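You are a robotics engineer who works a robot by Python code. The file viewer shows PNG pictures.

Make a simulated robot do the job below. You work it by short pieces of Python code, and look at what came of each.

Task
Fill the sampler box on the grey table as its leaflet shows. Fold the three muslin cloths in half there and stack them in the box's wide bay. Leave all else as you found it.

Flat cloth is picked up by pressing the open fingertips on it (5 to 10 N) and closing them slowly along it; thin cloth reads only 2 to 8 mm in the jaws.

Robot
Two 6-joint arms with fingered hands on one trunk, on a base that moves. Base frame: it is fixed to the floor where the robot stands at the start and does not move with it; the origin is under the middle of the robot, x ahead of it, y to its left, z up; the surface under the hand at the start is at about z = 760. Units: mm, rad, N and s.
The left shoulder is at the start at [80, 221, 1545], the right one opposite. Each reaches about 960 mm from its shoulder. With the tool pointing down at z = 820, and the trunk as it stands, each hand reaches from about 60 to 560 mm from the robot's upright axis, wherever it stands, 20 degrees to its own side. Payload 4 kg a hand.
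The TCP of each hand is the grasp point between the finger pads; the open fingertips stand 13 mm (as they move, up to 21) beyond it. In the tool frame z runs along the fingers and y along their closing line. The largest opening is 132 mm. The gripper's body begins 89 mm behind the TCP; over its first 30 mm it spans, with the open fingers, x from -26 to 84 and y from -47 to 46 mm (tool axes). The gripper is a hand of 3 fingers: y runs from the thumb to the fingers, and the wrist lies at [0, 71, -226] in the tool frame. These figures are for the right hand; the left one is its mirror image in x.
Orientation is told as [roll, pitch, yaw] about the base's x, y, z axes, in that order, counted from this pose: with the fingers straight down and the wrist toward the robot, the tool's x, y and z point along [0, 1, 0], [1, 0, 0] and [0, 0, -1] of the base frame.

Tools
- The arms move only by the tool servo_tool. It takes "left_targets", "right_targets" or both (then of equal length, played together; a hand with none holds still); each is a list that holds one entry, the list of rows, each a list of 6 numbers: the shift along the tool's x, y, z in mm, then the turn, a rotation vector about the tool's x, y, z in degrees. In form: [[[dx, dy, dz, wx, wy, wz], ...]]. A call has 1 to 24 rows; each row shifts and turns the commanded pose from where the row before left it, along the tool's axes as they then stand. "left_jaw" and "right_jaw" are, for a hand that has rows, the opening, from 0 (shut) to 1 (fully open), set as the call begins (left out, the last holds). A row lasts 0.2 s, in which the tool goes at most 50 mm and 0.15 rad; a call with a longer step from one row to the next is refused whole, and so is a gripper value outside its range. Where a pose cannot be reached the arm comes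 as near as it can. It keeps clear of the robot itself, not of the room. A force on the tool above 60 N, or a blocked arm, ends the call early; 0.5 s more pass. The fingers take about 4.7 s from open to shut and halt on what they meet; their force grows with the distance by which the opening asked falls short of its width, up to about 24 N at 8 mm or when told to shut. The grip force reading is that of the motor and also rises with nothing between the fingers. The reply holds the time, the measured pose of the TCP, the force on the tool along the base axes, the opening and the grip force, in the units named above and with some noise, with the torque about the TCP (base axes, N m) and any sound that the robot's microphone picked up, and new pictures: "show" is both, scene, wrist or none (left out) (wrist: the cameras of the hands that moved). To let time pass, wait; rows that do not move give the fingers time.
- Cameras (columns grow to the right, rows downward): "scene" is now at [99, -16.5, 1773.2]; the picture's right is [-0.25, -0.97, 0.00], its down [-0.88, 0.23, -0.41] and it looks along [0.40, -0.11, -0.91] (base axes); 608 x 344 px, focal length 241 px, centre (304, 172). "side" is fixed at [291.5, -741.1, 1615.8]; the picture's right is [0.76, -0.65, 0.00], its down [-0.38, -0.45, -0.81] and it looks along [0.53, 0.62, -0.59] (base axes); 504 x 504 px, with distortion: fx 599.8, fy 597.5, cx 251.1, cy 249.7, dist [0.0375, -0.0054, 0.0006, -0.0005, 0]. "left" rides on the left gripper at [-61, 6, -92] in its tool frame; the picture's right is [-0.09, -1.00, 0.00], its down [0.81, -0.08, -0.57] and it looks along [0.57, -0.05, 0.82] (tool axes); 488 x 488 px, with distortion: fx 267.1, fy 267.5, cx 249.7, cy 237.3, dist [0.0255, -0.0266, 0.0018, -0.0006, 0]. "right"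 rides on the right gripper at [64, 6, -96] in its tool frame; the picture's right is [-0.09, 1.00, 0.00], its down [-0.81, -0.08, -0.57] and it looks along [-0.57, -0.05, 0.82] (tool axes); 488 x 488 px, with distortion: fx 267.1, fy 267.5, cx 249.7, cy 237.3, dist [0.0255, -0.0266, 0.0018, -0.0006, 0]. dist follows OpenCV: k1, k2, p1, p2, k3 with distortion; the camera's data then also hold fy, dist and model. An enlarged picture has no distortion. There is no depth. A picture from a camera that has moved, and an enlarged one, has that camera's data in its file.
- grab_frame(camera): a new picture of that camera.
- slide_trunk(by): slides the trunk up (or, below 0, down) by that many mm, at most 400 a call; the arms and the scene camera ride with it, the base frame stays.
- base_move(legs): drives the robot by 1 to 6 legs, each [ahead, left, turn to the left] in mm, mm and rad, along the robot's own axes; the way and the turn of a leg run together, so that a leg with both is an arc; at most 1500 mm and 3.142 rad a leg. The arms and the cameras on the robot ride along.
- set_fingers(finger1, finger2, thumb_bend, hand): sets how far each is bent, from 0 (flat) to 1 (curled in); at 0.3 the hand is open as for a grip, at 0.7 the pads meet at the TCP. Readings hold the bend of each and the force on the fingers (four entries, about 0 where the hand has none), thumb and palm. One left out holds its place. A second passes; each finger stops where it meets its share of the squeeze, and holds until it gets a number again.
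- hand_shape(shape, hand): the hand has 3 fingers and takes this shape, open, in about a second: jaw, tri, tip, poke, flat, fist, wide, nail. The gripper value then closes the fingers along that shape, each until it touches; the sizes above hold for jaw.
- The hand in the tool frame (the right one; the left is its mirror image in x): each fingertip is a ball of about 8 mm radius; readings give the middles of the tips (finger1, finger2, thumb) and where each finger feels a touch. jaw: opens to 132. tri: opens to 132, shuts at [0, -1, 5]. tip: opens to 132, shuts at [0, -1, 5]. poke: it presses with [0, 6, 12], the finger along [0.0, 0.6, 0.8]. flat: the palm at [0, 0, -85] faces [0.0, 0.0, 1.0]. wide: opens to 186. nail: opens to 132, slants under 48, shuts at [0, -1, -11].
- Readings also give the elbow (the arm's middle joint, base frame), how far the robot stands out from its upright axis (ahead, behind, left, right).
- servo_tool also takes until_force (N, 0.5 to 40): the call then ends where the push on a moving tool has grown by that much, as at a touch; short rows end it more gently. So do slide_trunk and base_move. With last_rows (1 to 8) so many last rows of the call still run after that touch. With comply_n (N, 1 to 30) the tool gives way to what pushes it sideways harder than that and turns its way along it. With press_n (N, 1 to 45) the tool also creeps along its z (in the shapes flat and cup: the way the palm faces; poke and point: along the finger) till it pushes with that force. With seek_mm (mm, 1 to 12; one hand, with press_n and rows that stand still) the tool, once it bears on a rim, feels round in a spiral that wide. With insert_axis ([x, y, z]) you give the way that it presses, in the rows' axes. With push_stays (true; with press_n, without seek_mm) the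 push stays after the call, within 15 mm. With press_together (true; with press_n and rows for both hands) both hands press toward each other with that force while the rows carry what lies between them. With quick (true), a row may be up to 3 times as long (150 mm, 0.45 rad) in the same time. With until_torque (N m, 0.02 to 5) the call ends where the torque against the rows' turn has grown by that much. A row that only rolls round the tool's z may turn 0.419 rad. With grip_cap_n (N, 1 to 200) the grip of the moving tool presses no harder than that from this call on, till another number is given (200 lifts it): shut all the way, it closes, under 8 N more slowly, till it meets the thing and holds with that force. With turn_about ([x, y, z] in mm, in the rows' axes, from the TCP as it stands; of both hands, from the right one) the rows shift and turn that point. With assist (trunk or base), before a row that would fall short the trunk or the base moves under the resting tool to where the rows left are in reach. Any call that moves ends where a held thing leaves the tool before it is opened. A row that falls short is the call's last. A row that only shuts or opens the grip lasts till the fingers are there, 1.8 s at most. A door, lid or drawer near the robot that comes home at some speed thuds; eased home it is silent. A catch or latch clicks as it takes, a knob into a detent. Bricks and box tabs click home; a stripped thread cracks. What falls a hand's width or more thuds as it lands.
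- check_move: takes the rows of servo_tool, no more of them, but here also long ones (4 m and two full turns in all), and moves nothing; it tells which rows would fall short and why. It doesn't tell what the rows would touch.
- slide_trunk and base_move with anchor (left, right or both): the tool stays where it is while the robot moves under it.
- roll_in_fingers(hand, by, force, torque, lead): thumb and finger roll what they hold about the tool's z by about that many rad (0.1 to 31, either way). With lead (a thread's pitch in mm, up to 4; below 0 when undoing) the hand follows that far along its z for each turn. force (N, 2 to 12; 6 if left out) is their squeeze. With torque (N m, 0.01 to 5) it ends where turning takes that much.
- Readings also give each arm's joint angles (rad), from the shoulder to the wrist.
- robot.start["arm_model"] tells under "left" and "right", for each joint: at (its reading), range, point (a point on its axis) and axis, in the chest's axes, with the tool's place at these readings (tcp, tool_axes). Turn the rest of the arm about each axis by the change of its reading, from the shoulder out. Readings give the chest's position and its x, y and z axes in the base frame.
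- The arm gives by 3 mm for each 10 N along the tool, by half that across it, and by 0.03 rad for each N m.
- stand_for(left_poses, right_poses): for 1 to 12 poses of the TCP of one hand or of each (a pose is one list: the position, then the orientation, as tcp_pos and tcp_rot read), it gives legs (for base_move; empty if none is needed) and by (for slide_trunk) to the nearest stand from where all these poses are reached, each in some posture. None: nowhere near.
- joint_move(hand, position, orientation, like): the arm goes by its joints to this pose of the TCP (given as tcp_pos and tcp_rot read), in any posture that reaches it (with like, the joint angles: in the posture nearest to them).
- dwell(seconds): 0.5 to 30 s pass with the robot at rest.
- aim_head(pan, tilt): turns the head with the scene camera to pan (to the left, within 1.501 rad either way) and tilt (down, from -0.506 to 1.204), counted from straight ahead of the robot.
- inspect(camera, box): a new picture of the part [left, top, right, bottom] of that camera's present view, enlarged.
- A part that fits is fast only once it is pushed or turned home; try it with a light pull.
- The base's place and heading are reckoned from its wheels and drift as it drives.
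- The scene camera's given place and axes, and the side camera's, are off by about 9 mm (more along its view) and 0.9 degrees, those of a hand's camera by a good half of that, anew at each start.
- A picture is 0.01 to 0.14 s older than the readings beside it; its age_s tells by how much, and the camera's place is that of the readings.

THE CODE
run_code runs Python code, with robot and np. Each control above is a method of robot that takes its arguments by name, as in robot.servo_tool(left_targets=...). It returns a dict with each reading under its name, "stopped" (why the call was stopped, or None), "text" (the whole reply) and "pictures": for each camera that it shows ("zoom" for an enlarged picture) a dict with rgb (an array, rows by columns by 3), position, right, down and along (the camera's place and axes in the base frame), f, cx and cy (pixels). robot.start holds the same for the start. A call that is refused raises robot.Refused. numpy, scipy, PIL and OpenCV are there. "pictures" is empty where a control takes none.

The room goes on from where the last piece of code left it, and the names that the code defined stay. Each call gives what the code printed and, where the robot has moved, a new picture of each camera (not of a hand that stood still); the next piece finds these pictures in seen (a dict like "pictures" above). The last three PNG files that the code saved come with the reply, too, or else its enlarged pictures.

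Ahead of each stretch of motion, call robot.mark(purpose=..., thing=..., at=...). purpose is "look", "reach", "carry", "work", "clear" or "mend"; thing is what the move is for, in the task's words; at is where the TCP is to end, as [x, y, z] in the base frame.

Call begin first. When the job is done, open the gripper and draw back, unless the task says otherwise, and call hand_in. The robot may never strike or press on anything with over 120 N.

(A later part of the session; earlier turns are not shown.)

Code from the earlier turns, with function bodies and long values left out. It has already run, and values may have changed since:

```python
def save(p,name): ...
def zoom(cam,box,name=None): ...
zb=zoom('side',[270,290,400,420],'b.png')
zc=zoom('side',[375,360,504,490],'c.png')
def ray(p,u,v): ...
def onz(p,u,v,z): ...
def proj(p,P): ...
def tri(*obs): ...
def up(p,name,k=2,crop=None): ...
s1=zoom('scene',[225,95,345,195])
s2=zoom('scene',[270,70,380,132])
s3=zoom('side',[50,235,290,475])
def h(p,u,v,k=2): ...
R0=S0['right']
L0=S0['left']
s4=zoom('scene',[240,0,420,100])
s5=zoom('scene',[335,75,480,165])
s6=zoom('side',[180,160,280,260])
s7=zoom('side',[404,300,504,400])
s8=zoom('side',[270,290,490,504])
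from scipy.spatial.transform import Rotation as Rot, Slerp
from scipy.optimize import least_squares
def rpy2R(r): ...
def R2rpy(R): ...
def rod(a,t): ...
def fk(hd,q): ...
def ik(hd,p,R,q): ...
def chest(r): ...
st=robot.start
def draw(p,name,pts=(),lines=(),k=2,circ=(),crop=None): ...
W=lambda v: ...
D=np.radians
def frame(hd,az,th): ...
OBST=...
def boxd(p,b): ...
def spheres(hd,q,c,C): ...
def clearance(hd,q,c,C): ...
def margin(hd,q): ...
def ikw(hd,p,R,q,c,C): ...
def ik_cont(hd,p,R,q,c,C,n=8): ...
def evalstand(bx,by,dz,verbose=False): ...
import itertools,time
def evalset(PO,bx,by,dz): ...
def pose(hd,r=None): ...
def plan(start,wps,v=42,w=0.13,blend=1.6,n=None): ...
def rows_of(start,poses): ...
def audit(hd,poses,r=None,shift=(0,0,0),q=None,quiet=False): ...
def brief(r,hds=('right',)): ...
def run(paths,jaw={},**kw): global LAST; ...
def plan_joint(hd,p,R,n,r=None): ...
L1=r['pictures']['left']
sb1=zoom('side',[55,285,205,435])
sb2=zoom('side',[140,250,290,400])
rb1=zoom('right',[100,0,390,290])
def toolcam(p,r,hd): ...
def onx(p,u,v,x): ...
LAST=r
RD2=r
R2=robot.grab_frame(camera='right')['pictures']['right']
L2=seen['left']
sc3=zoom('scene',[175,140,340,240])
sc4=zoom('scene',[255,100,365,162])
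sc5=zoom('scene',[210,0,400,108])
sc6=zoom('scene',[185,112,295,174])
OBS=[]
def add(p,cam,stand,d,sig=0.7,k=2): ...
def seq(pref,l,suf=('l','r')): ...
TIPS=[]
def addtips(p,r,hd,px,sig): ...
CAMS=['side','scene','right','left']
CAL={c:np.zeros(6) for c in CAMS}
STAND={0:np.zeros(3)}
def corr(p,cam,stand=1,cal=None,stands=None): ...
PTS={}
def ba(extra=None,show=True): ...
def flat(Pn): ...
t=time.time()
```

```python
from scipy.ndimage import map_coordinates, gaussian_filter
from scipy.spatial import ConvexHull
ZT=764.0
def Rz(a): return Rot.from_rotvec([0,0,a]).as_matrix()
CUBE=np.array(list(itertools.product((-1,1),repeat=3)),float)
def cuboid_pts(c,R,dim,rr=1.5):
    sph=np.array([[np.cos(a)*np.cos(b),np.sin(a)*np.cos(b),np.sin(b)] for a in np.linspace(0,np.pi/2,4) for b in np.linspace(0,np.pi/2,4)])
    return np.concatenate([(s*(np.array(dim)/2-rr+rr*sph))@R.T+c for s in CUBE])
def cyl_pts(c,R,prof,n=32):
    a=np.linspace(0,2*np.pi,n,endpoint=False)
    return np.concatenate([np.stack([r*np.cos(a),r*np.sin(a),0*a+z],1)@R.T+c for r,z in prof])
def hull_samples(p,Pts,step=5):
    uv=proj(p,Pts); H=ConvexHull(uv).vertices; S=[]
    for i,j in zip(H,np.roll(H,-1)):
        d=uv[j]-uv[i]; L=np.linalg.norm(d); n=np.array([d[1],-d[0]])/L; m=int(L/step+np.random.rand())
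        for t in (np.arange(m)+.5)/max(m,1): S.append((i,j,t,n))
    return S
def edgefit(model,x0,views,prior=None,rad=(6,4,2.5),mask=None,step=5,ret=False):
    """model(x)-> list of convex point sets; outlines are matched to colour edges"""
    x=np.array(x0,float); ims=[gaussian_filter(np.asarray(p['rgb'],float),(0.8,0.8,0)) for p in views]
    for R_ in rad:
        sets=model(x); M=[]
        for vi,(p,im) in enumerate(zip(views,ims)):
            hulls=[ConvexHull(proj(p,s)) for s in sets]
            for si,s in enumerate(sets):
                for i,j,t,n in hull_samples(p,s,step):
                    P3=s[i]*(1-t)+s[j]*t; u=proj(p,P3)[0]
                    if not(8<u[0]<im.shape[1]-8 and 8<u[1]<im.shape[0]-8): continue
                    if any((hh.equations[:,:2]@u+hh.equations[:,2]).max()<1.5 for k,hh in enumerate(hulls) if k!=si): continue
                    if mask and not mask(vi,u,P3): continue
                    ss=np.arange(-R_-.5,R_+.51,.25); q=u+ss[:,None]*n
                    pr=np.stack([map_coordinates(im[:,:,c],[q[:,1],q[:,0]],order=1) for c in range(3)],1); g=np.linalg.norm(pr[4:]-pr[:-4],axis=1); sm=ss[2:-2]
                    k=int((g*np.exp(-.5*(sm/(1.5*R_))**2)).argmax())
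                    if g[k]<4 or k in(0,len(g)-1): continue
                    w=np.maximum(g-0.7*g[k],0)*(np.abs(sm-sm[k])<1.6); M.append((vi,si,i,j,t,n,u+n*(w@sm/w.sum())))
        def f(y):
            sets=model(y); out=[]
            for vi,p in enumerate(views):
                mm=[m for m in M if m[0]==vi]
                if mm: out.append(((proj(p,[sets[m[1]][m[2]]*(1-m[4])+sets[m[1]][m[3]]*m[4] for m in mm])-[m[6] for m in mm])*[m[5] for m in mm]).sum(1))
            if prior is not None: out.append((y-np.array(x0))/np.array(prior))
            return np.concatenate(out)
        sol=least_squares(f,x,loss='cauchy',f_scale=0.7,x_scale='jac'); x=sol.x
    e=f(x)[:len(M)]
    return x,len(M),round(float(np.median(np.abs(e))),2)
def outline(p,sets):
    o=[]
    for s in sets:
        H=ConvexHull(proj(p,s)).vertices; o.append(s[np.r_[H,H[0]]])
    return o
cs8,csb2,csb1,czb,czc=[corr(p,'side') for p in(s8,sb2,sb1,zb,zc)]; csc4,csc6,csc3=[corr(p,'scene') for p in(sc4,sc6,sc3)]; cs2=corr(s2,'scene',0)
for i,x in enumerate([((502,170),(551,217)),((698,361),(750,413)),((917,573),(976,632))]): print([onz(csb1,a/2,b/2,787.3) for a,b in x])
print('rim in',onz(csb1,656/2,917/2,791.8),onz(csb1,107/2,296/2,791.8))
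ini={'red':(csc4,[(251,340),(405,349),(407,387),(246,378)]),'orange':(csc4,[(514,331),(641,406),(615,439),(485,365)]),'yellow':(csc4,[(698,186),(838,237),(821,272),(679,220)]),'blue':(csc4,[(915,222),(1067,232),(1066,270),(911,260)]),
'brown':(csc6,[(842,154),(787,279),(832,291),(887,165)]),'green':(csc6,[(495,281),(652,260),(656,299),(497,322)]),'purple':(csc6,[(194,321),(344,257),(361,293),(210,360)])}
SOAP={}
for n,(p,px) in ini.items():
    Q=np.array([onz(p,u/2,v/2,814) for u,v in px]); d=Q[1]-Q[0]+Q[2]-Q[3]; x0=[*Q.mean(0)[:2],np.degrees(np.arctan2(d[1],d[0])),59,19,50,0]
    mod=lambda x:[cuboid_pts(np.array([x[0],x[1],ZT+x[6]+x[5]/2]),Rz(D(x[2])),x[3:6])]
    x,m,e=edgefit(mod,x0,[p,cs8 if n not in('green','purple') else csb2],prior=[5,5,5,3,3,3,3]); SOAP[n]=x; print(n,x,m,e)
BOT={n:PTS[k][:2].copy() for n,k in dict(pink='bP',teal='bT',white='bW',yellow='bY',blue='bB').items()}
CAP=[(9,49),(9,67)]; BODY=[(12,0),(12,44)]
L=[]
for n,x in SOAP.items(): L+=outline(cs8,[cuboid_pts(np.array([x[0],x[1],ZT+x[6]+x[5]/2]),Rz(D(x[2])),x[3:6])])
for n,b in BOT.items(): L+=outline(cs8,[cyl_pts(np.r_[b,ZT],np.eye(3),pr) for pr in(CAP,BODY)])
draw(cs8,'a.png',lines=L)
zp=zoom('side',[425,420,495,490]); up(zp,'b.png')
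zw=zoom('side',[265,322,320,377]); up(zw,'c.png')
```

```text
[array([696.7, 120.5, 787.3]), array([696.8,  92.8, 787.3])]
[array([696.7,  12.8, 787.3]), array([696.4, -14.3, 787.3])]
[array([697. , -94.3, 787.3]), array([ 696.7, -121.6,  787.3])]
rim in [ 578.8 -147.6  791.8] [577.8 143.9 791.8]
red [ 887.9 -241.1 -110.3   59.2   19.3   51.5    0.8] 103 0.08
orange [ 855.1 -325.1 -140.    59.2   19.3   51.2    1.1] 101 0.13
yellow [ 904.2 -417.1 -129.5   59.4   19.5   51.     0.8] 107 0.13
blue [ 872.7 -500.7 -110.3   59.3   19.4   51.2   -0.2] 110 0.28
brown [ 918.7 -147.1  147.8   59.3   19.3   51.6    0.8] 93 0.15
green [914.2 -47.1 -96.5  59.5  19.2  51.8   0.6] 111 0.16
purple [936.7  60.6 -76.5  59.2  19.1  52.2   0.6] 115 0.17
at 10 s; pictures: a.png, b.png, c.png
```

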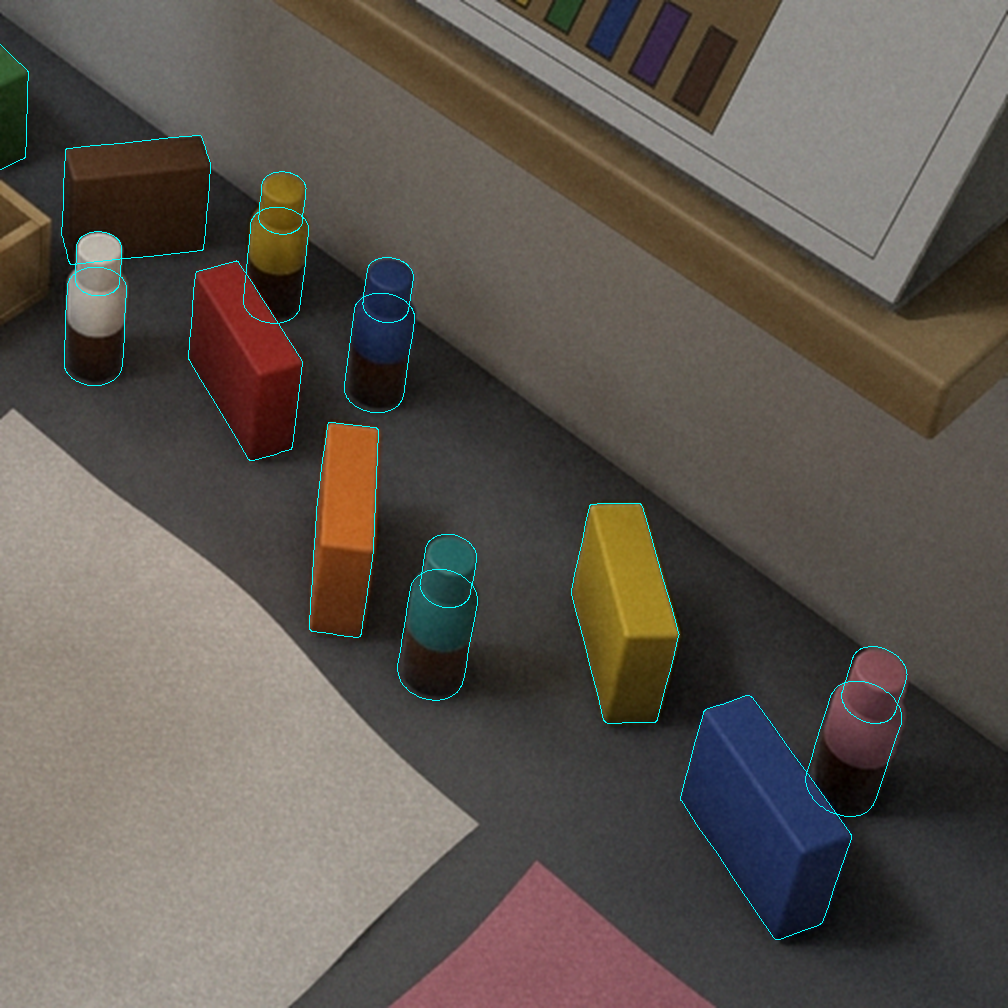

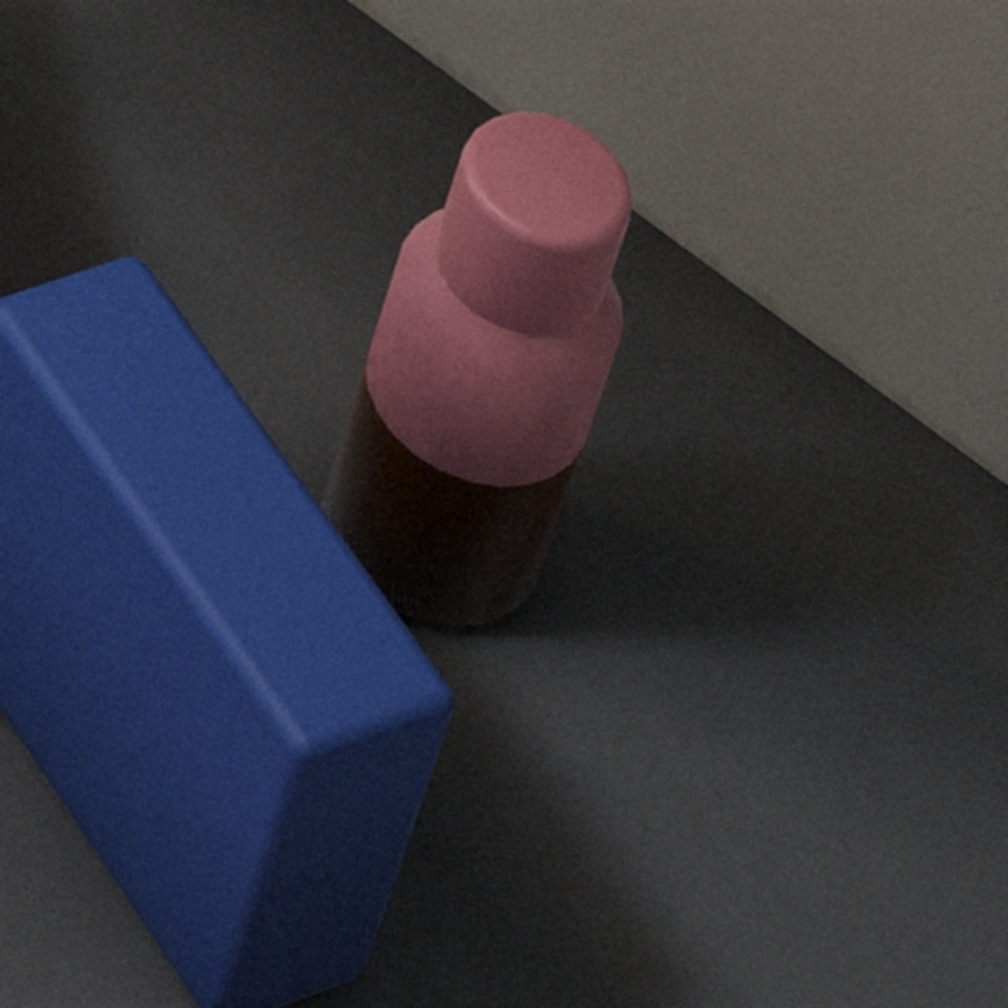

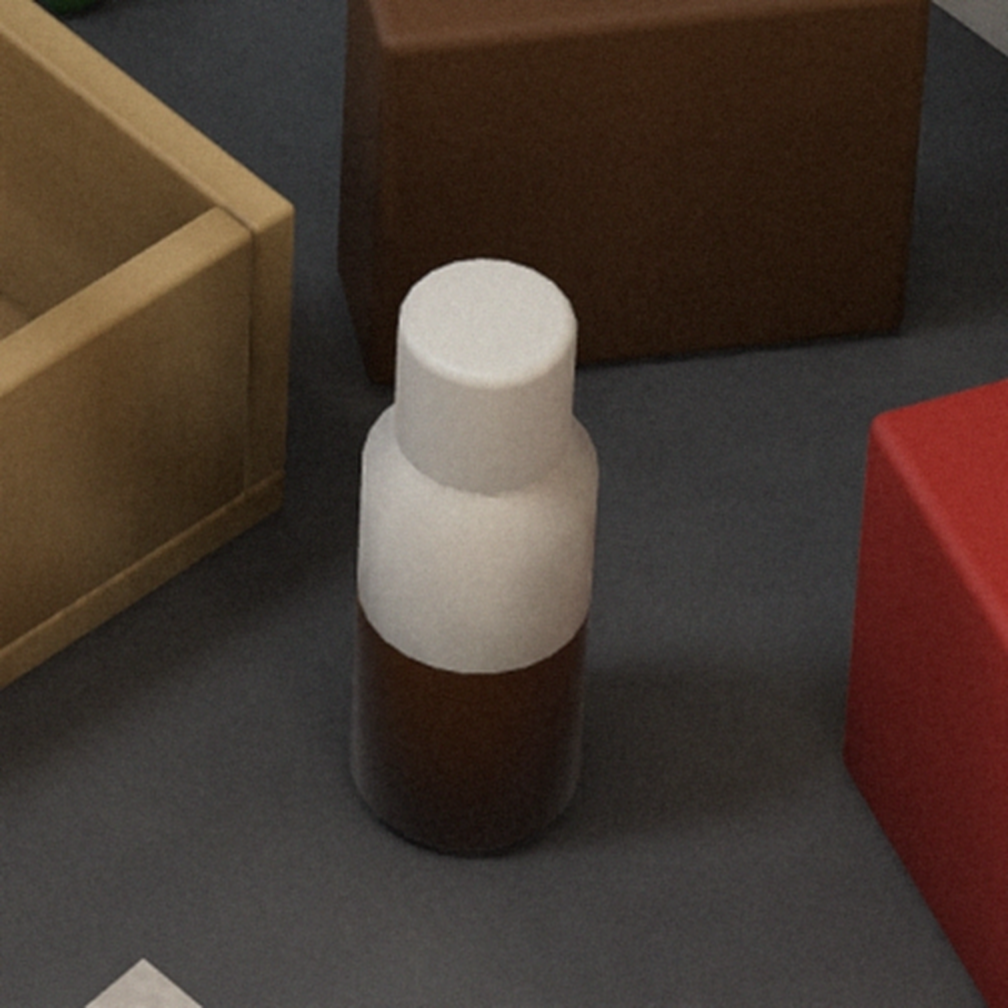

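```python
ZT=764.6
czw,czp=corr(zw,'side'),corr(zp,'side'); cR2=corr(R2,'right')
b=np.r_[BOT['white'],0]
def prof_pt(p,u,v,b):
    o,d=ray(p,u,v); n=np.array([d[0],d[1],0]); n/=np.linalg.norm(n); t=((b-o)@n)/(d@n); X=o+t*d; return np.linalg.norm((X-b)[:2]),X[2]-ZT
for nm,(u,v) in dict(capL=(398,320),capR=(577,325),capL2=(395,405),capR2=(574,415),shL=(363,460),shR=(599,465),colL=(357,590),colR=(591,600),botL=(350,770),botR=(582,770)).items():
    print(nm,np.round(prof_pt(czw,u/2,v/2,b),1))
def front_h(p,u,v,b,r):
    o,d=ray(p,u,v); n=np.array([d[0],d[1],0]); n/=np.linalg.norm(n); t=((b-r*n-o)@n)/(d@n); return (o+t*d)[2]-ZT
print('cap top',front_h(czw,244,192,b,9),'cap bottom',front_h(czw,243,247,b,9),'colour',front_h(czw,237,336,b,11.8),'bottom',front_h(czw,234,428,b,11))
tcR=corr(toolcam(R2,RD2,'right'),'right',None); tc0=corr(toolcam(R0,st,'right'),'right',None)
print('40: thumb knuckle',onx(tcR,147/2,583/2,12),'thumb mid',onx(tcR,335/2,493/2,0),'f knuckle',onx(tcR,940/2,462/2,24),'f j2',onx(tcR,760/2,364/2,22.5),'f2 j2',onx(tcR,738/2,480/2,-2),'thumb base',onx(tcR,190/2,950/2,10))
print('132: thumb knuckle',onx(tc0,102/2,598/2,12),'thumb mid',onx(tc0,182/2,500/2,0),'f j2',onx(tc0,948/2,363/2,22.5))
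sh=zoom('side',[150,270,260,380]); csh=corr(sh,'side')
pr,Rr=pose('right'); 
draw(csh,'a.png',circ=[(pr+Rr@np.array(t),8) for t in LAST['right_fingertips']],pts=[pr+Rr@np.array(t) for t in[(22.5,44,-11),(24,52,-45),(24,35,-90)]])
```

```text
capL [ 8.6 65.1]
capR [ 9.3 66. ]
capL2 [ 8.5 53.1]
capR2 [ 9.5 53.3]
shL [11.5 45.1]
shR [12.4 46.5]
colL [11.5 26.3]
colR [12.4 27. ]
botL [11.4 -0.4]
botR [12.5  1.9]
cap top 65.86237196333764 cap bottom 50.39131195692676 colour 27.67698380898196 bottom -0.33328589210486825
40: thumb knuckle [ 12.  -52.8 -48.6] thumb mid [ -0.  -38.8 -13.7] f knuckle [ 24.   47.9 -49.4] f j2 [ 22.5  40.5 -17. ] f2 j2 [ -2.   41.1 -16. ] thumb base [ 10.  -28.1 -87.9]
132: thumb knuckle [ 12.  -56.6 -51.8] thumb mid [  0.  -70.5 -13.4] f j2 [ 22.5  66.9 -23.3]
at 10 s; pictures: a.png
```

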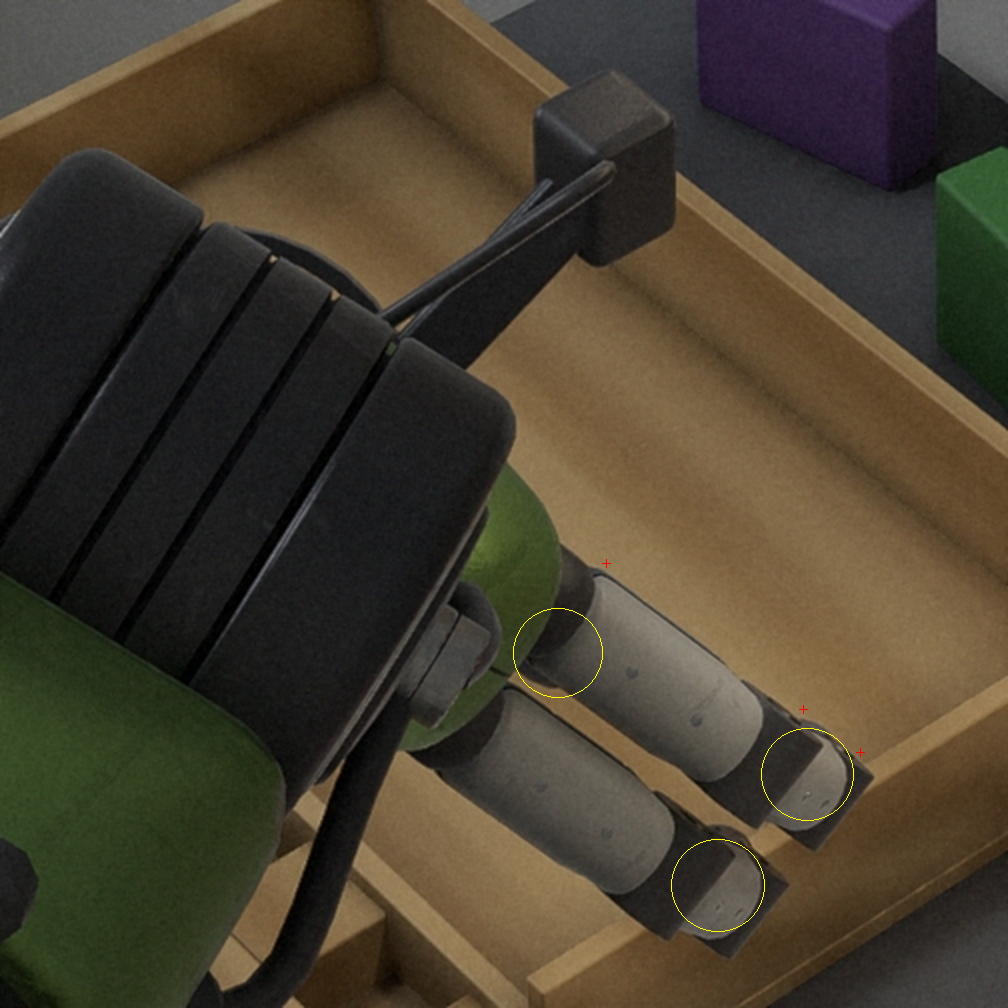

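```python
def fingers(w):
    t=(w-39.3)/(132-39.3); li=lambda a,b:np.array(a)+t*(np.array(b)-np.array(a)); bulge=4*max(0,4*t*(1-t))*0.5
    F=[(li((27.6,5.3),(74,5)),8.3),(li((41,-16.5),(67,-23))+[bulge,0],10.5),(li((48,-49),(55,-52)),11.5),(np.array((27,-90.)),13)]
    T=[(li((-29,4),(-75,4)),8.5),(li((-39,-14),(-70.5,-13.4)),10),(li((-53,-49),(-57,-52)),12.5),(np.array((-28,-88.)),14)]
    S=[]
    for x,ch in((12.3,F),(-12,F),(0,T)):
        for (a,ra),(b,rb) in zip(ch[:-1],ch[1:]):
            for s in np.linspace(0,1,7): S.append([x,*(a+s*(b-a)),ra+s*(rb-ra)])
    return np.array(S)
def handsph(hd,w):
    s=1 if hd=='right' else -1
    return np.vstack([fingers(w),[[0,0,-112,46],[s*68,2,-108,20]]])
def d_box(P,c,yaw,dim):
    q=np.abs((P-c)@Rz(D(yaw)))-np.array(dim)/2; return np.linalg.norm(np.maximum(q,0),axis=1)+np.minimum(q.max(1),0)
def d_cyl(P,c,r,z0,z1):
    q=np.stack([np.linalg.norm(P[:,:2]-c[:2],axis=1)-r,np.abs(P[:,2]-(z0+z1)/2)-(z1-z0)/2],1); return np.linalg.norm(np.maximum(q,0),axis=1)+np.minimum(q.max(1),0)
SD_=(59.3,19.3,51.6); ZF=770.0
THINGS={n+' soap':('s',x[0],x[1],ZT,x[2]) for n,x in SOAP.items()}; THINGS.update({n+' bottle':('b',b[0],b[1],ZT) for n,b in BOT.items()})
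FIX={'box low':((638,-1,778),0,(130,292,27.6)),'box back':((867,-1,786),0.3,(5.5,291,45)),'box R':((784,-143.5,786),0,(172,5.5,45)),'box L':((784,142,786),0,(172,5.5,45)),'wall':((1080,0,1000),0,(204,4000,2000)),'table':((760,-425,ZT-50),0,(436,1140,100))}
def dists(P,skip=()):
    o={}
    for n,t in THINGS.items():
        if n in skip: continue
        if t[0]=='s': o[n]=d_box(P,np.array([t[1],t[2],t[3]+SD_[2]/2]),t[4],SD_)
        else: o[n]=np.minimum(d_cyl(P,np.array(t[1:3]),12,t[3],t[3]+48),d_cyl(P,np.array(t[1:3]),9,t[3],t[3]+66))
    for n,(c,y,d) in FIX.items():
        if n not in skip: o[n]=d_box(P,np.array(c,float),y,d)
    return o
def hand_clear(hd,poses,w,skip=(),held=None,top=3):
    S=handsph(hd,w)
    if held is not None: S=np.vstack([S,held])
    P=np.concatenate([S[:,:3]@R.T+p for p,R in poses]); r=np.tile(S[:,3],len(poses))
    o={n:round(float((d-r).min()),1) for n,d in dists(P,skip).items()}
    return sorted(o.items(),key=lambda a:a[1])[:top]
def dense(start,poses,k=4):
    o=[];a=start
    for b in poses:
        w=Rot.from_matrix(b[1]@a[1].T).as_rotvec()
        for t in np.arange(1,k+1)/k: o.append((a[0]+t*(b[0]-a[0]),Rot.from_rotvec(t*w).as_matrix()@a[1]))
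        a=b
    return o
GP=np.array([0.1,0.7,4.7])
def bottle_grasp(xy,az,th,hgt=None,z0=None):
    R=frame('right',az,th); hgt=hgt or 44.0-12*np.sin(D(th)); return np.r_[xy,(z0 or ZT)+hgt]-R@GP,R
c2,C2=chest(LAST); qnow=np.array(LAST['right_joint angles'])
gone=[]
for n in('pink','teal','white','yellow','blue'):
    gone.append(n+' bottle'); print(n); out=[]
    for th in(28,32,36,42):
        for az in range(-50,61,10):
            p,R=bottle_grasp(BOT[n],az,th); ps=[(p+[0,0,s],R) for s in(0,8,16,24,35)]
            cl=hand_clear('right',ps,37,gone,top=2); q,e=ik_cont('right',p,R,qnow,c2,C2,4); sh=clearance('right',q,c2,C2)
            out.append((min(cl[0][1],sh['shelf']-12),th,az,cl,sh['shelf'],round(margin('right',q)[0],2),round(e)))
    for o in sorted(out,key=lambda a:-a[0])[:5]: print('  ',o[1:])
```

```text
pink
   (32, 0, [('yellow soap', 11.2), ('blue soap', 11.8)], 33, np.float64(0.73), 0)
   (28, -10, [('blue soap', 11.0), ('yellow soap', 17.1)], 27, np.float64(0.81), 0)
   (28, 0, [('blue soap', 13.4), ('yellow soap', 13.5)], 22, np.float64(0.69), 0)
   (36, 0, [('yellow soap', 8.9), ('blue soap', 10.3)], 45, np.float64(0.77), 0)
   (32, -10, [('blue soap', 8.7), ('yellow soap', 14.4)], 39, np.float64(0.86), 0)
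teal
   (42, 50, [('orange soap', 6.7), ('yellow soap', 7.3)], 48, np.float64(0.28), 0)
   (32, 50, [('orange soap', 6.6), ('yellow soap', 7.6)], 27, np.float64(0.24), 0)
   (36, 50, [('orange soap', 6.6), ('yellow soap', 7.2)], 36, np.float64(0.25), 0)
   (28, -50, [('orange soap', 6.2), ('table', 23.8)], 46, np.float64(0.71), 0)
   (28, 50, [('orange soap', 6.6), ('yellow soap', 8.0)], 17, np.float64(0.23), 0)
white
   (28, -50, [('brown soap', 4.8), ('box back', 7.6)], 43, np.float64(0.04), 0)
   (32, -50, [('brown soap', 3.6), ('box back', 6.2)], 54, np.float64(-0.05), 0)
   (36, -50, [('brown soap', 2.6), ('box back', 4.6)], 66, np.float64(-0.15), 0)
   (28, -40, [('box back', 2.3), ('box R', 2.7)], 45, np.float64(0.39), 0)
   (42, -50, [('brown soap', 1.4), ('box back', 2.3)], 85, np.float64(-0.31), 0)
yellow
   (36, 10, [('blue bottle', -1.2), ('brown soap', 1.2)], 40, np.float64(0.77), 0)
   (32, 10, [('blue bottle', -1.4), ('brown soap', 0.6)], 25, np.float64(0.73), 0)
   (42, 10, [('blue bottle', -2.0), ('brown soap', 2.2)], 57, np.float64(0.8), 0)
   (42, 0, [('brown soap', -3.7), ('red soap', 0.3)], 62, np.float64(0.86), 0)
   (28, 10, [('blue bottle', -1.2), ('brown soap', 0.2)], 8, np.float64(0.67), 0)
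blue
   (28, -10, [('orange soap', 10.7), ('wall', 15.9)], 27, np.float64(0.9), 0)
   (28, 0, [('red soap', 10.6), ('wall', 15.6)], 26, np.float64(0.84), 0)
   (28, -30, [('orange soap', 9.4), ('red soap', 14.1)], 29, np.float64(0.92), 0)
   (28, -20, [('orange soap', 8.6), ('wall', 16.4)], 29, np.float64(0.92), 0)
   (32, 0, [('red soap', 8.2), ('orange soap', 13.1)], 35, np.float64(0.88), 0)
at 10 s; pictures: none, as the robot has not moved
```

```python
POCK=[np.array([(PTS[f'P{i}l'][0]+PTS[f'P{i}r'][0])/2+13.0,(PTS[f'P{i}l'][1]+PTS[f'P{i}r'][1])/2]) for i in range(5)]
SLOT=[np.array([(PTS[f'S{i}l'][0]+PTS[f'S{i}r'][0])/2-31.2,(PTS[f'S{i}l'][1]+PTS[f'S{i}r'][1])/2]) for i in range(7)]
print(POCK,SLOT)
T0=dict(THINGS)
names=['pink','teal','white','yellow','blue']
for i,n in enumerate(names): THINGS[n+' bottle']=('b',*POCK[i],ZF)
for i in(2,3):
  print(names[i])
  for az in range(-40,51,10):
    o=[]
    for th in(30,36):
        p,R=bottle_grasp(POCK[i],az,th,z0=ZF); q,e=ik_cont('right',p,R,qnow,c2,C2,4)
        o.append((hand_clear('right',[(p+[0,0,s],R) for s in(0,8,16,24,35)],33,[names[i]+' bottle','box low'],top=2),round(margin('right',q)[0],2)))
    print(az,o)
THINGS=dict(T0)
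def search(n,gone,hgt=None,ths=(28,32,36,42),w=37):
    out=[];print(n,gone)
    for th in ths:
        for az in range(-50,61,5):
            p,R=bottle_grasp(BOT[n],az,th,hgt); ps=[(p+[0,0,s],R) for s in(0,8,16,24,35)]
            cl=hand_clear('right',ps,w,[g+' bottle' for g in gone+[n]],top=2); q,e=ik_cont('right',p,R,qnow,c2,C2,4); sh=clearance('right',q,c2,C2)
            out.append((min(cl[0][1],sh['shelf']-12,margin('right',q)[0]*40),th,az,cl,sh['shelf'],round(margin('right',q)[0],2),round(e)))
    for o in sorted(out,key=lambda a:-a[0])[:5]: print('  ',o[1:])
search('blue',[]); search('yellow',['blue']); search('white',['blue','yellow']); search('white',[],58,(20,25))
```

```text
[array([683.4, 106.5]), array([683.6,  53. ]), array([683.8,  -0.7]), array([684.2, -54.2]), array([ 684.3, -108. ])] [array([609.2, 118.6]), array([609.2,  79.1]), array([609.3,  39.2]), array([609.4,  -0.8]), array([609.5, -40.6]), array([609.7, -80.4]), array([ 609.8, -120.4])]
white
-40 [([('teal bottle', -2.5), ('yellow bottle', 8.8)], np.float64(-0.39)), ([('teal bottle', -6.2), ('yellow bottle', 9.5)], np.float64(-0.47))]
-30 [([('teal bottle', -8.0), ('yellow bottle', 5.5)], np.float64(-0.14)), ([('teal bottle', -11.1), ('yellow bottle', 6.4)], np.float64(-0.25))]
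-20 [([('teal bottle', -11.7), ('yellow bottle', 2.4)], np.float64(0.15)), ([('teal bottle', -12.3), ('yellow bottle', 3.4)], np.float64(0.03))]
-10 [([('teal bottle', -8.3), ('yellow bottle', -2.5)], np.float64(0.5)), ([('teal bottle', -6.8), ('yellow bottle', -0.9)], np.float64(0.39))]
0 [([('yellow bottle', -5.6), ('teal bottle', -1.4)], np.float64(0.87)), ([('yellow bottle', -4.8), ('teal bottle', -1.5)], np.float64(0.82))]
10 [([('yellow bottle', -5.2), ('teal bottle', 3.0)], np.float64(1.06)), ([('yellow bottle', -6.3), ('teal bottle', 3.5)], np.float64(1.03))]
20 [([('yellow bottle', -8.6), ('teal bottle', 8.2)], np.float64(1.12)), ([('yellow bottle', -9.9), ('teal bottle', 9.0)], np.float64(1.1))]
30 [([('yellow bottle', -14.5), ('teal bottle', 13.1)], np.float64(0.99)), ([('yellow bottle', -14.2), ('teal bottle', 13.2)], np.float64(1.1))]
40 [([('yellow bottle', -12.9), ('teal bottle', 17.2)], np.float64(0.84)), ([('yellow bottle', -17.1), ('teal bottle', 17.3)], np.float64(0.93))]
50 [([('yellow bottle', -6.3), ('teal bottle', 21.7)], np.float64(0.69)), ([('yellow bottle', -9.1), ('teal bottle', 21.7)], np.float64(0.76))]
yellow
-40 [([('white bottle', -2.4), ('blue bottle', 9.0)], np.float64(-0.28)), ([('white bottle', -6.0), ('blue bottle', 9.7)], np.float64(-0.37))]
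-30 [([('white bottle', -8.0), ('blue bottle', 5.7)], np.float64(-0.03)), ([('white bottle', -11.1), ('blue bottle', 6.6)], np.float64(-0.14))]
-20 [([('white bottle', -11.7), ('blue bottle', 2.4)], np.float64(0.29)), ([('white bottle', -12.5), ('blue bottle', 3.6)], np.float64(0.16))]
-10 [([('white bottle', -8.6), ('blue bottle', -2.3)], np.float64(0.65)), ([('white bottle', -7.0), ('blue bottle', -0.8)], np.float64(0.55))]
0 [([('blue bottle', -5.4), ('white bottle', -1.6)], np.float64(1.01)), ([('blue bottle', -4.6), ('white bottle', -1.7)], np.float64(0.99))]
10 [([('blue bottle', -4.9), ('white bottle', 2.8)], np.float64(1.02)), ([('blue bottle', -6.2), ('white bottle', 3.3)], np.float64(1.02))]
20 [([('blue bottle', -8.5), ('white bottle', 8.0)], np.float64(1.03)), ([('blue bottle', -9.9), ('white bottle', 8.8)], np.float64(1.02))]
30 [([('blue bottle', -14.4), ('white bottle', 12.9)], np.float64(0.91)), ([('blue bottle', -14.2), ('white bottle', 13.0)], np.float64(1.01))]
40 [([('blue bottle', -12.9), ('white bottle', 17.0)], np.float64(0.75)), ([('blue bottle', -16.8), ('white bottle', 17.1)], np.float64(0.83))]
50 [([('blue bottle', -6.1), ('white bottle', 21.5)], np.float64(0.6)), ([('blue bottle', -8.9), ('white bottle', 21.6)], np.float64(0.66))]
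blue []
   (28, 5, [('yellow bottle', 7.7), ('red soap', 8.4)], 23, np.float64(0.8), 0)
   (32, 5, [('red soap', 5.9), ('yellow bottle', 8.0)], 34, np.float64(0.85), 0)
   (36, 0, [('yellow bottle', 5.6), ('red soap', 5.7)], 46, np.float64(0.91), 0)
   (28, 0, [('yellow bottle', 5.4), ('red soap', 10.6)], 26, np.float64(0.84), 0)
   (32, 0, [('yellow bottle', 5.4), ('red soap', 8.2)], 35, np.float64(0.88), 0)
yellow ['blue']
   (42, 25, [('white bottle', 8.3), ('brown soap', 9.1)], 32, np.float64(0.59), 0)
   (36, 20, [('brown soap', 7.0), ('wall', 11.7)], 22, np.float64(0.64), 0)
   (42, 20, [('brown soap', 7.0), ('white bottle', 11.1)], 44, np.float64(0.68), 0)
   (42, 15, [('brown soap', 5.1), ('red soap', 12.8)], 54, np.float64(0.74), 0)
   (42, 30, [('white bottle', 5.2), ('wall', 9.0)], 17, np.float64(0.45), 0)
white ['blue', 'yellow']
   (28, -45, [('box back', 4.8), ('brown soap', 5.1)], 44, np.float64(0.21), 0)
   (32, -45, [('box back', 3.3), ('box R', 3.8)], 55, np.float64(0.12), 0)
   (28, -40, [('box back', 2.3), ('box R', 2.7)], 45, np.float64(0.39), 0)
   (36, 25, [('red soap', 1.9), ('box R', 1.9)], 59, np.float64(0.81), 0)
   (28, -50, [('brown soap', 4.8), ('box back', 7.6)], 43, np.float64(0.04), 0)
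white []
   (25, -45, [('box back', 16.9), ('brown soap', 17.2)], 18, np.float64(0.28), 0)
   (25, -40, [('box back', 15.1), ('box R', 15.4)], 18, np.float64(0.45), 0)
   (25, -35, [('box back', 13.6), ('box R', 13.9)], 18, np.float64(0.61), 0)
   (25, -30, [('box back', 12.4), ('box R', 12.6)], 18, np.float64(0.77), 0)
   (25, -25, [('box back', 11.5), ('box R', 11.7)], 18, np.float64(0.92), 0)
at 10 s; pictures: none, as the robot has not moved
```

```python
OBST['shelf']=(np.array([760,-561,1111.]),np.array([1100,-54,1135.])); OBST['wall']=(np.array([978,-3000,0.]),np.array([1500,3000,3000.]))
def test(hd,poses,w,skip=(),held=None,start=None,q=None):
    s=start or pose(hd); q=audit(hd,poses,q=q); x=np.array(rows_of(s,poses))
    print('   step',np.linalg.norm(x[:,:3],axis=1).max().round(1),np.linalg.norm(x[:,3:],axis=1).max().round(1),hand_clear(hd,dense(s,poses),w,skip,held,4)); return q
gp,gR=bottle_grasp(BOT['pink'],-2,33)
pre=gp-48*gR[:,2]
P1=plan(pose('right'),[((830,-470,880),gR),(pre,gR,25)])
q=test('right',P1,39.3)
P2=plan((pre,gR),[(gp,gR,14)]); q=test('right',P2,39.3,start=(pre,gR),q=q)
print(robot.check_move(right_targets=[rows_of(pose('right'),P1+P2)])['text'])
print(gp,pre)
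```

```text
right rows 13 ikerr 0.0 margin (np.float64(0.54), 3, 0) {'shelf': 5, 'leaf': 33, 'wall': 61, 'wallR': 368} q_end [0.38, 0.35, 1.14, 0.87, -1.35, 0.86]
   step 39.4 0.3 [('blue soap', 13.9), ('pink bottle', 20.1), ('yellow soap', 29.8), ('teal bottle', 52.1)]
right rows 6 ikerr 0.0 margin (np.float64(0.67), 5, 0) {'shelf': 21, 'leaf': 52, 'wall': 35, 'wallR': 367} q_end [0.37, 0.48, 0.81, 0.92, -1.21, 0.71]
   step 11.7 0.0 [('pink bottle', 7.5), ('blue soap', 9.4), ('yellow soap', 10.8), ('table', 22.1)]
every row is in reach
right fingertips at the last pose, as now bent (base frame): [[931.0, -532.0, 808.0], [911.0, -531.0, 795.0], [922.0, -475.0, 802.0]]
[ 918.8 -503.3  806. ] [ 892.7 -502.4  846.2]
at 10 s; pictures: scene, side
```

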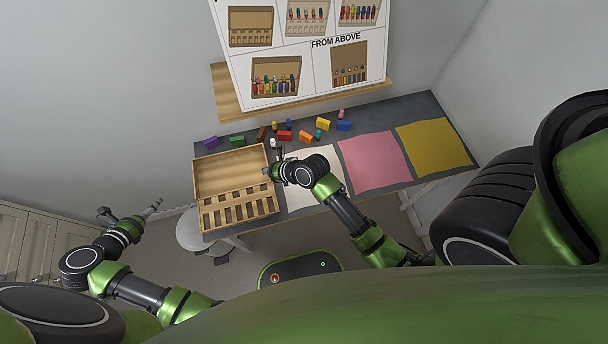

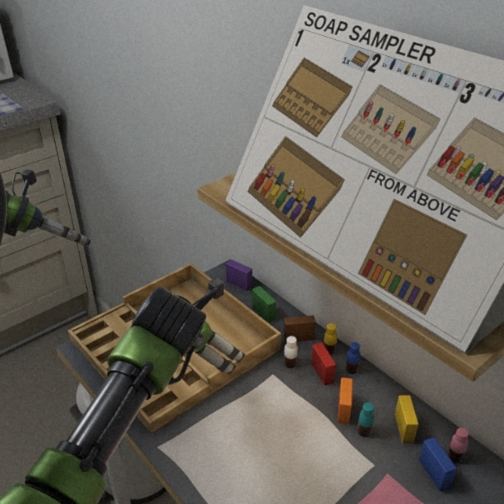

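```python
gp,gR=bottle_grasp(BOT['pink'],-3,35); pR_=frame('right',-3,43)
pre=gp+[-24,1,38]
P1=plan(pose('right'),[((820,-470,875),pR_),(pre,pR_,25)])
q=test('right',P1,39.3)
P2=plan((pre,pR_),[(gp,gR,14)]); q=test('right',P2,39.3,start=(pre,pR_),q=q)
def minshelf(hd,poses):
    c,C=chest(LAST); q=np.array(LAST[hd+'_joint angles']); m=999
    for p,R in poses:
        q,e=ikw(hd,p,R,q,c,C); cl=clearance(hd,q,c,C); m=min(m,cl['shelf'],cl['leaf'])
    return m
if minshelf('right',P1)>=20:
    robot.mark(purpose='reach',thing='pink bottle',at=gp.round().tolist())
    r=run({'right':P1},show='wrist'); R3=r['pictures']['right']; RD3=r
    cR3=corr(R3,'right'); L=[]
    for n,t in THINGS.items():
        L+=outline(cR3,[cuboid_pts(np.array([t[1],t[2],t[3]+SD_[2]/2]),Rz(D(t[4])),SD_)] if t[0]=='s' else [cyl_pts(np.array(t[1:4]),np.eye(3),pr) for pr in([(9,50.4),(9,66)],[(12,0),(12,45.5)])])
    draw(cR3,'a.png',lines=L)
```

```text
right rows 13 ikerr 0.0 margin (np.float64(0.54), 3, 0) {'shelf': 45, 'leaf': 74, 'wall': 81, 'wallR': 372} q_end [0.4, 0.27, 1.17, 0.98, -1.23, 0.68]
   step 40.3 1.1 [('blue soap', 11.3), ('pink bottle', 19.5), ('yellow soap', 28.1), ('teal bottle', 52.4)]
right rows 5 ikerr 0.0 margin (np.float64(0.78), 5, 0) {'shelf': 48, 'leaf': 79, 'wall': 40, 'wallR': 370} q_end [0.37, 0.46, 0.84, 0.94, -1.18, 0.69]
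   step 13.5 2.4 [('pink bottle', 7.5), ('yellow soap', 9.7), ('blue soap', 9.9), ('table', 21.4)]
t 13.4 stopped None chest [229.4, -158.5, 1439.3]
right [895.7, -502.0, 842.8] [0.747, -0.002, -1.623] F [1.3, -0.6, 1.4] w 39.3 g 0.0 ff [0.0, 0.0, 0.1, 0.0, 0.0, 0.1] tips [[12.6, 27.9, 5.2], [-11.9, 27.4, 5.5], [-0.6, -29.1, 4.0]]
  err right [ 1.   0.3 -0.7] [-0.1  0.2  0. ]
at 13 s; pictures: scene, right, side, a.png
```

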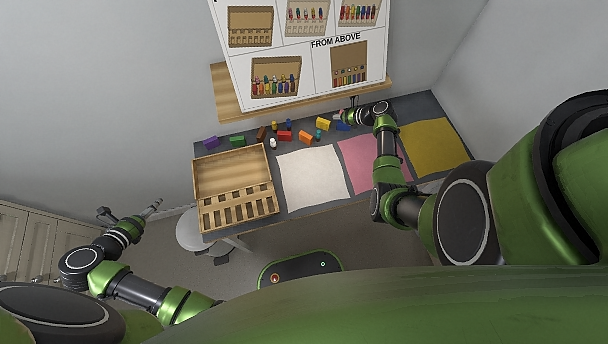

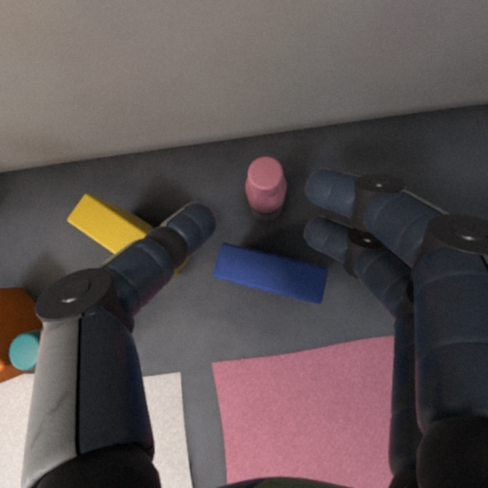

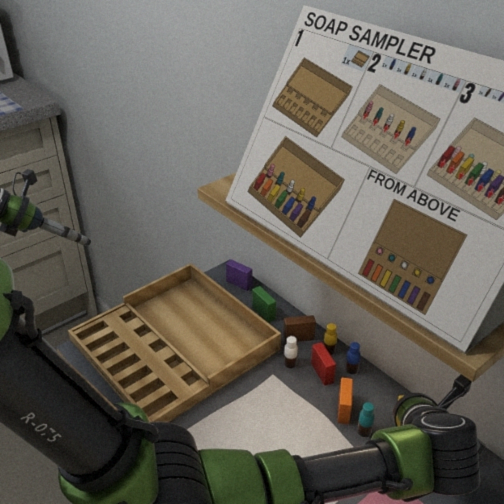

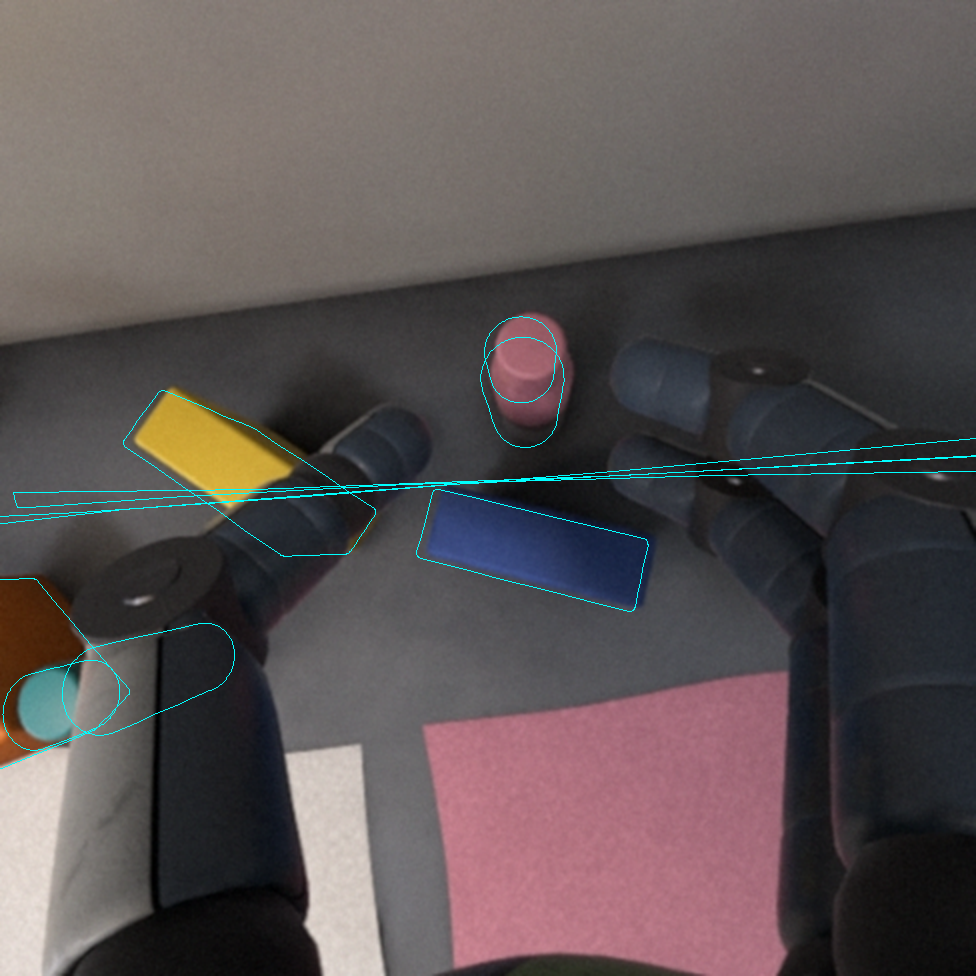

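```python
def fresh(cam):
    global LAST
    r=robot.grab_frame(camera=cam); return r['pictures'][cam]
r=robot.grab_frame(camera='right'); print([k for k in r if k!='pictures']); R3=r['pictures']['right']; print(R3['age_s'],R3['position'],RD3['pictures']['right']['position'])
def things_outline(p,names=None):
    L=[]
    for n,t in THINGS.items():
        if names and n not in names: continue
        u=proj(dict(p,dist=None),np.array(t[1:4]))[0]
        if not(-60<u[0]<p['rgb'].shape[1]+60 and -60<u[1]<p['rgb'].shape[0]+60): continue
        L+=outline(p,[cuboid_pts(np.array([t[1],t[2],t[3]+SD_[2]/2]),Rz(D(t[4])),SD_)] if t[0]=='s' else [cyl_pts(np.array(t[1:4]),np.eye(3),pr) for pr in([(9,50.4),(9,66)],[(12,0),(12,45.5)])])
    return L
up(R3,'a.png')
rz=zoom('right',[185,130,345,290]); crz=corr(rz,'right'); draw(crz,'b.png',lines=things_outline(crz))
```

```text
['stopped', 'text', 'taken']
0.031 [ 877.3 -506.8  956.1] [ 877.3 -506.8  956.1]
at 13 s; pictures: a.png, b.png
```

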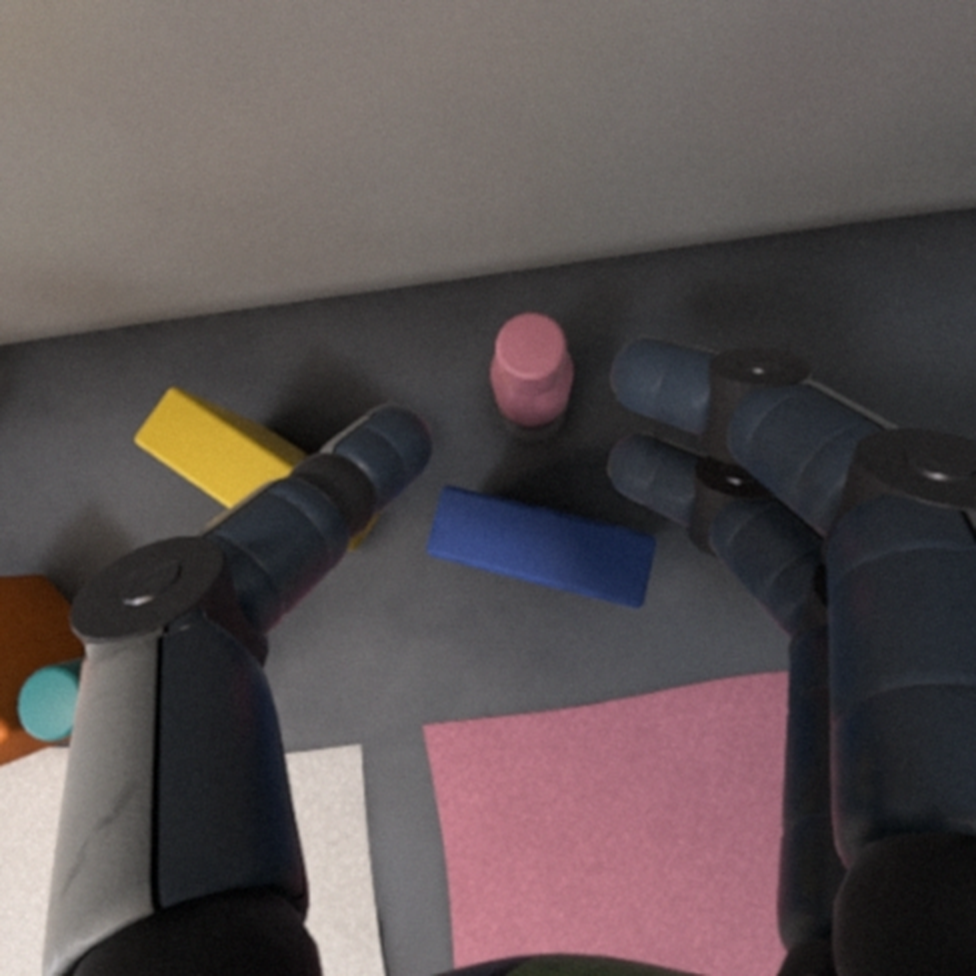

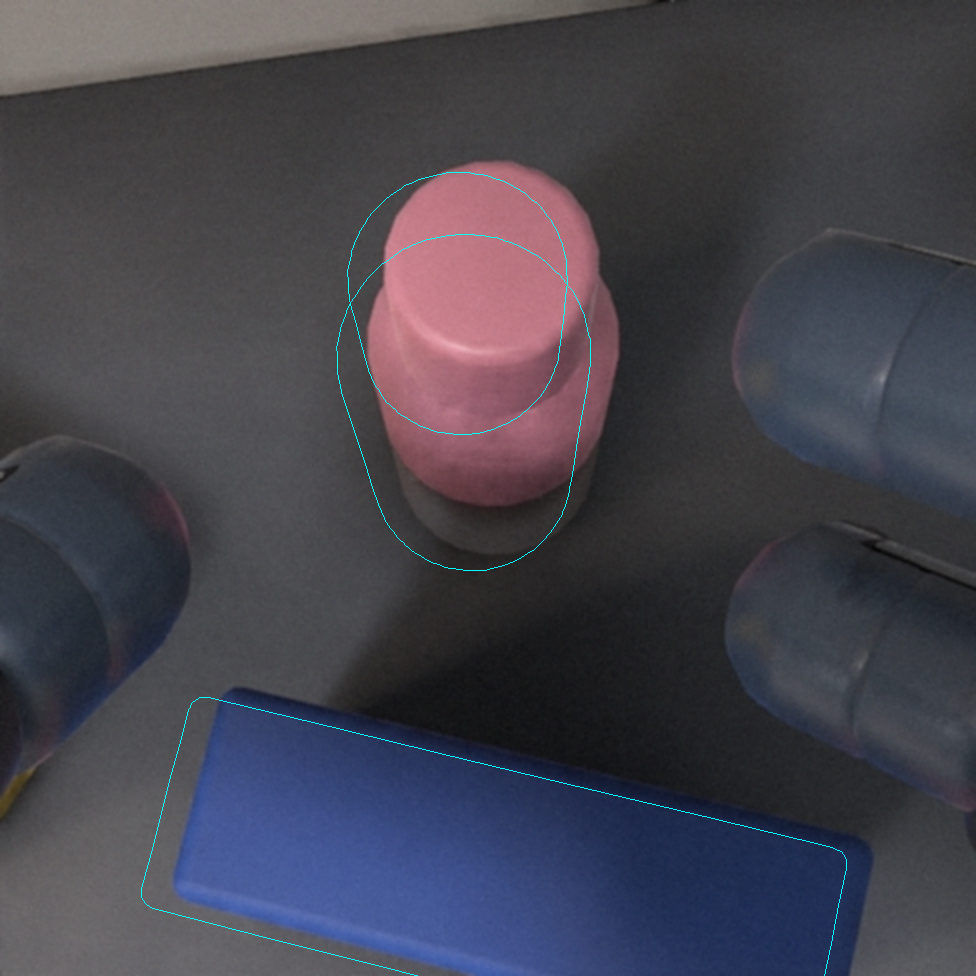

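```python
OBS=[o for o in OBS if not((o[0]=='NRt' and o[2]=='scene' and o[3]==0) or (o[0]=='tNL' and o[2]=='left' and o[3]==0))]
add(R3,'right',1,{'bP':(530,344),'bT':(50,705),'wFR':(360,744),'pFL':(424,725)},0.7)
add(rz,'right',1,{'bP':(492,257)},2)
ba(flat)
def refit_things():
    global ZT,POCK,SLOT
    ZT=np.mean([PTS[k][2] for k in('bW','bY','bB','bT','bP')])-66.2
    for n,k in dict(pink='bP',teal='bT',white='bW',yellow='bY',blue='bB').items():
        if THINGS[n+' bottle'][1]>800: BOT[n]=PTS[k][:2].copy(); THINGS[n+' bottle']=('b',*BOT[n],ZT)
    cs8,csb2=corr(s8,'side'),corr(sb2,'side'); csc4,csc6=corr(sc4,'scene'),corr(sc6,'scene')
    for n in SOAP:
        if THINGS[n+' soap'][1]<800: continue
        mod=lambda x:[cuboid_pts(np.array([x[0],x[1],ZT+x[6]+x[5]/2]),Rz(D(x[2])),x[3:6])]
        x,m,e=edgefit(mod,SOAP[n],[csc6 if n in('brown','green','purple') else csc4,cs8 if n not in('green','purple') else csb2],prior=[5,5,5,3,3,3,3]); SOAP[n]=x; THINGS[n+' soap']=('s',x[0],x[1],ZT,x[2]); print(n,x,m,e)
    POCK=[np.array([(PTS[f'P{i}l'][0]+PTS[f'P{i}r'][0])/2+13.0,(PTS[f'P{i}l'][1]+PTS[f'P{i}r'][1])/2]) for i in range(5)]
    SLOT=[np.array([(PTS[f'S{i}l'][0]+PTS[f'S{i}r'][0])/2-31.2,(PTS[f'S{i}l'][1]+PTS[f'S{i}r'][1])/2]) for i in range(7)]
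    print('ZT',ZT,'insert',PTS['P2l'][2],BOT,POCK)
refit_things()
crz=corr(rz,'right'); draw(crz,'b.png',lines=things_outline(crz)); cR3=corr(R3,'right'); draw(cR3,'a.png',lines=things_outline(cR3))
```

```text
side [ -1.6  -3.6  -5.  -11.    0.    2.9] +- [2.5 2.8 1.3 2.4 2.2 1.6]
scene [-3.3  3.8  3.9  1.8  2.5  8.3] +- [2.1 1.8 1.1 1.7 2.  1.3]
right [-4.6  5.  -2.2  3.1 -5.6 -4.4] +- [0.5 0.5 0.7 1.6 1.7 1.4]
left [ -0.2   3.7 -17.   -1.9   2.   -2.9] +- [1.2 1.  1.  3.8 5.1 3.2]
{0: array([ 3.1,  1.1, -0.7])} rms 0.48
[(('tip', 'right', 0), np.float64(2.8)), (('tNL', 'scene', 0), np.float64(-2.8)), (('NLt', 'scene', 1), np.float64(2.0)), (('tip', 'right', 0), np.float64(1.8)), (('tip', 'right', 0), np.float64(-1.7)), (('NRt', 'right', 1), np.float64(-1.4)), (('tip', 'right', 0), np.float64(-1.3)), (('pNL', 'scene', 0), np.float64(1.1))]
red [ 889.8 -241.9 -110.4   59.6   19.5   51.8   -0.3] 101 0.08
orange [ 856.7 -326.4 -140.    59.7   19.4   51.6   -0.1] 103 0.13
yellow [ 905.9 -419.1 -129.6   59.8   19.6   51.4   -0.2] 108 0.14
blue [ 874.2 -503.2 -110.3   59.7   19.6   51.6   -1.4] 108 0.31
brown [ 920.9 -147.3  147.8   59.7   19.5   52.    -0.4] 94 0.12
green [916.5 -46.6 -96.6  59.6  19.4  56.3  -4.7] 100 0.17
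purple [939.2  61.6 -76.6  59.5  19.2  52.6  -0.7] 112 0.15
ZT 761.9469774264156 insert 784.8063445658181 {'pink': array([ 923.6, -506.9]), 'teal': array([ 849.4, -379.4]), 'white': array([ 860.2, -186.4]), 'yellow': array([ 942. , -210.7]), 'blue': array([ 937.7, -272.3])} [array([684.1, 108.1]), array([684.2,  54.3]), array([684.3,   0.4]), array([684.7, -53.5]), array([ 684.8, -107.6])]
at 13 s; pictures: b.png, a.png
```

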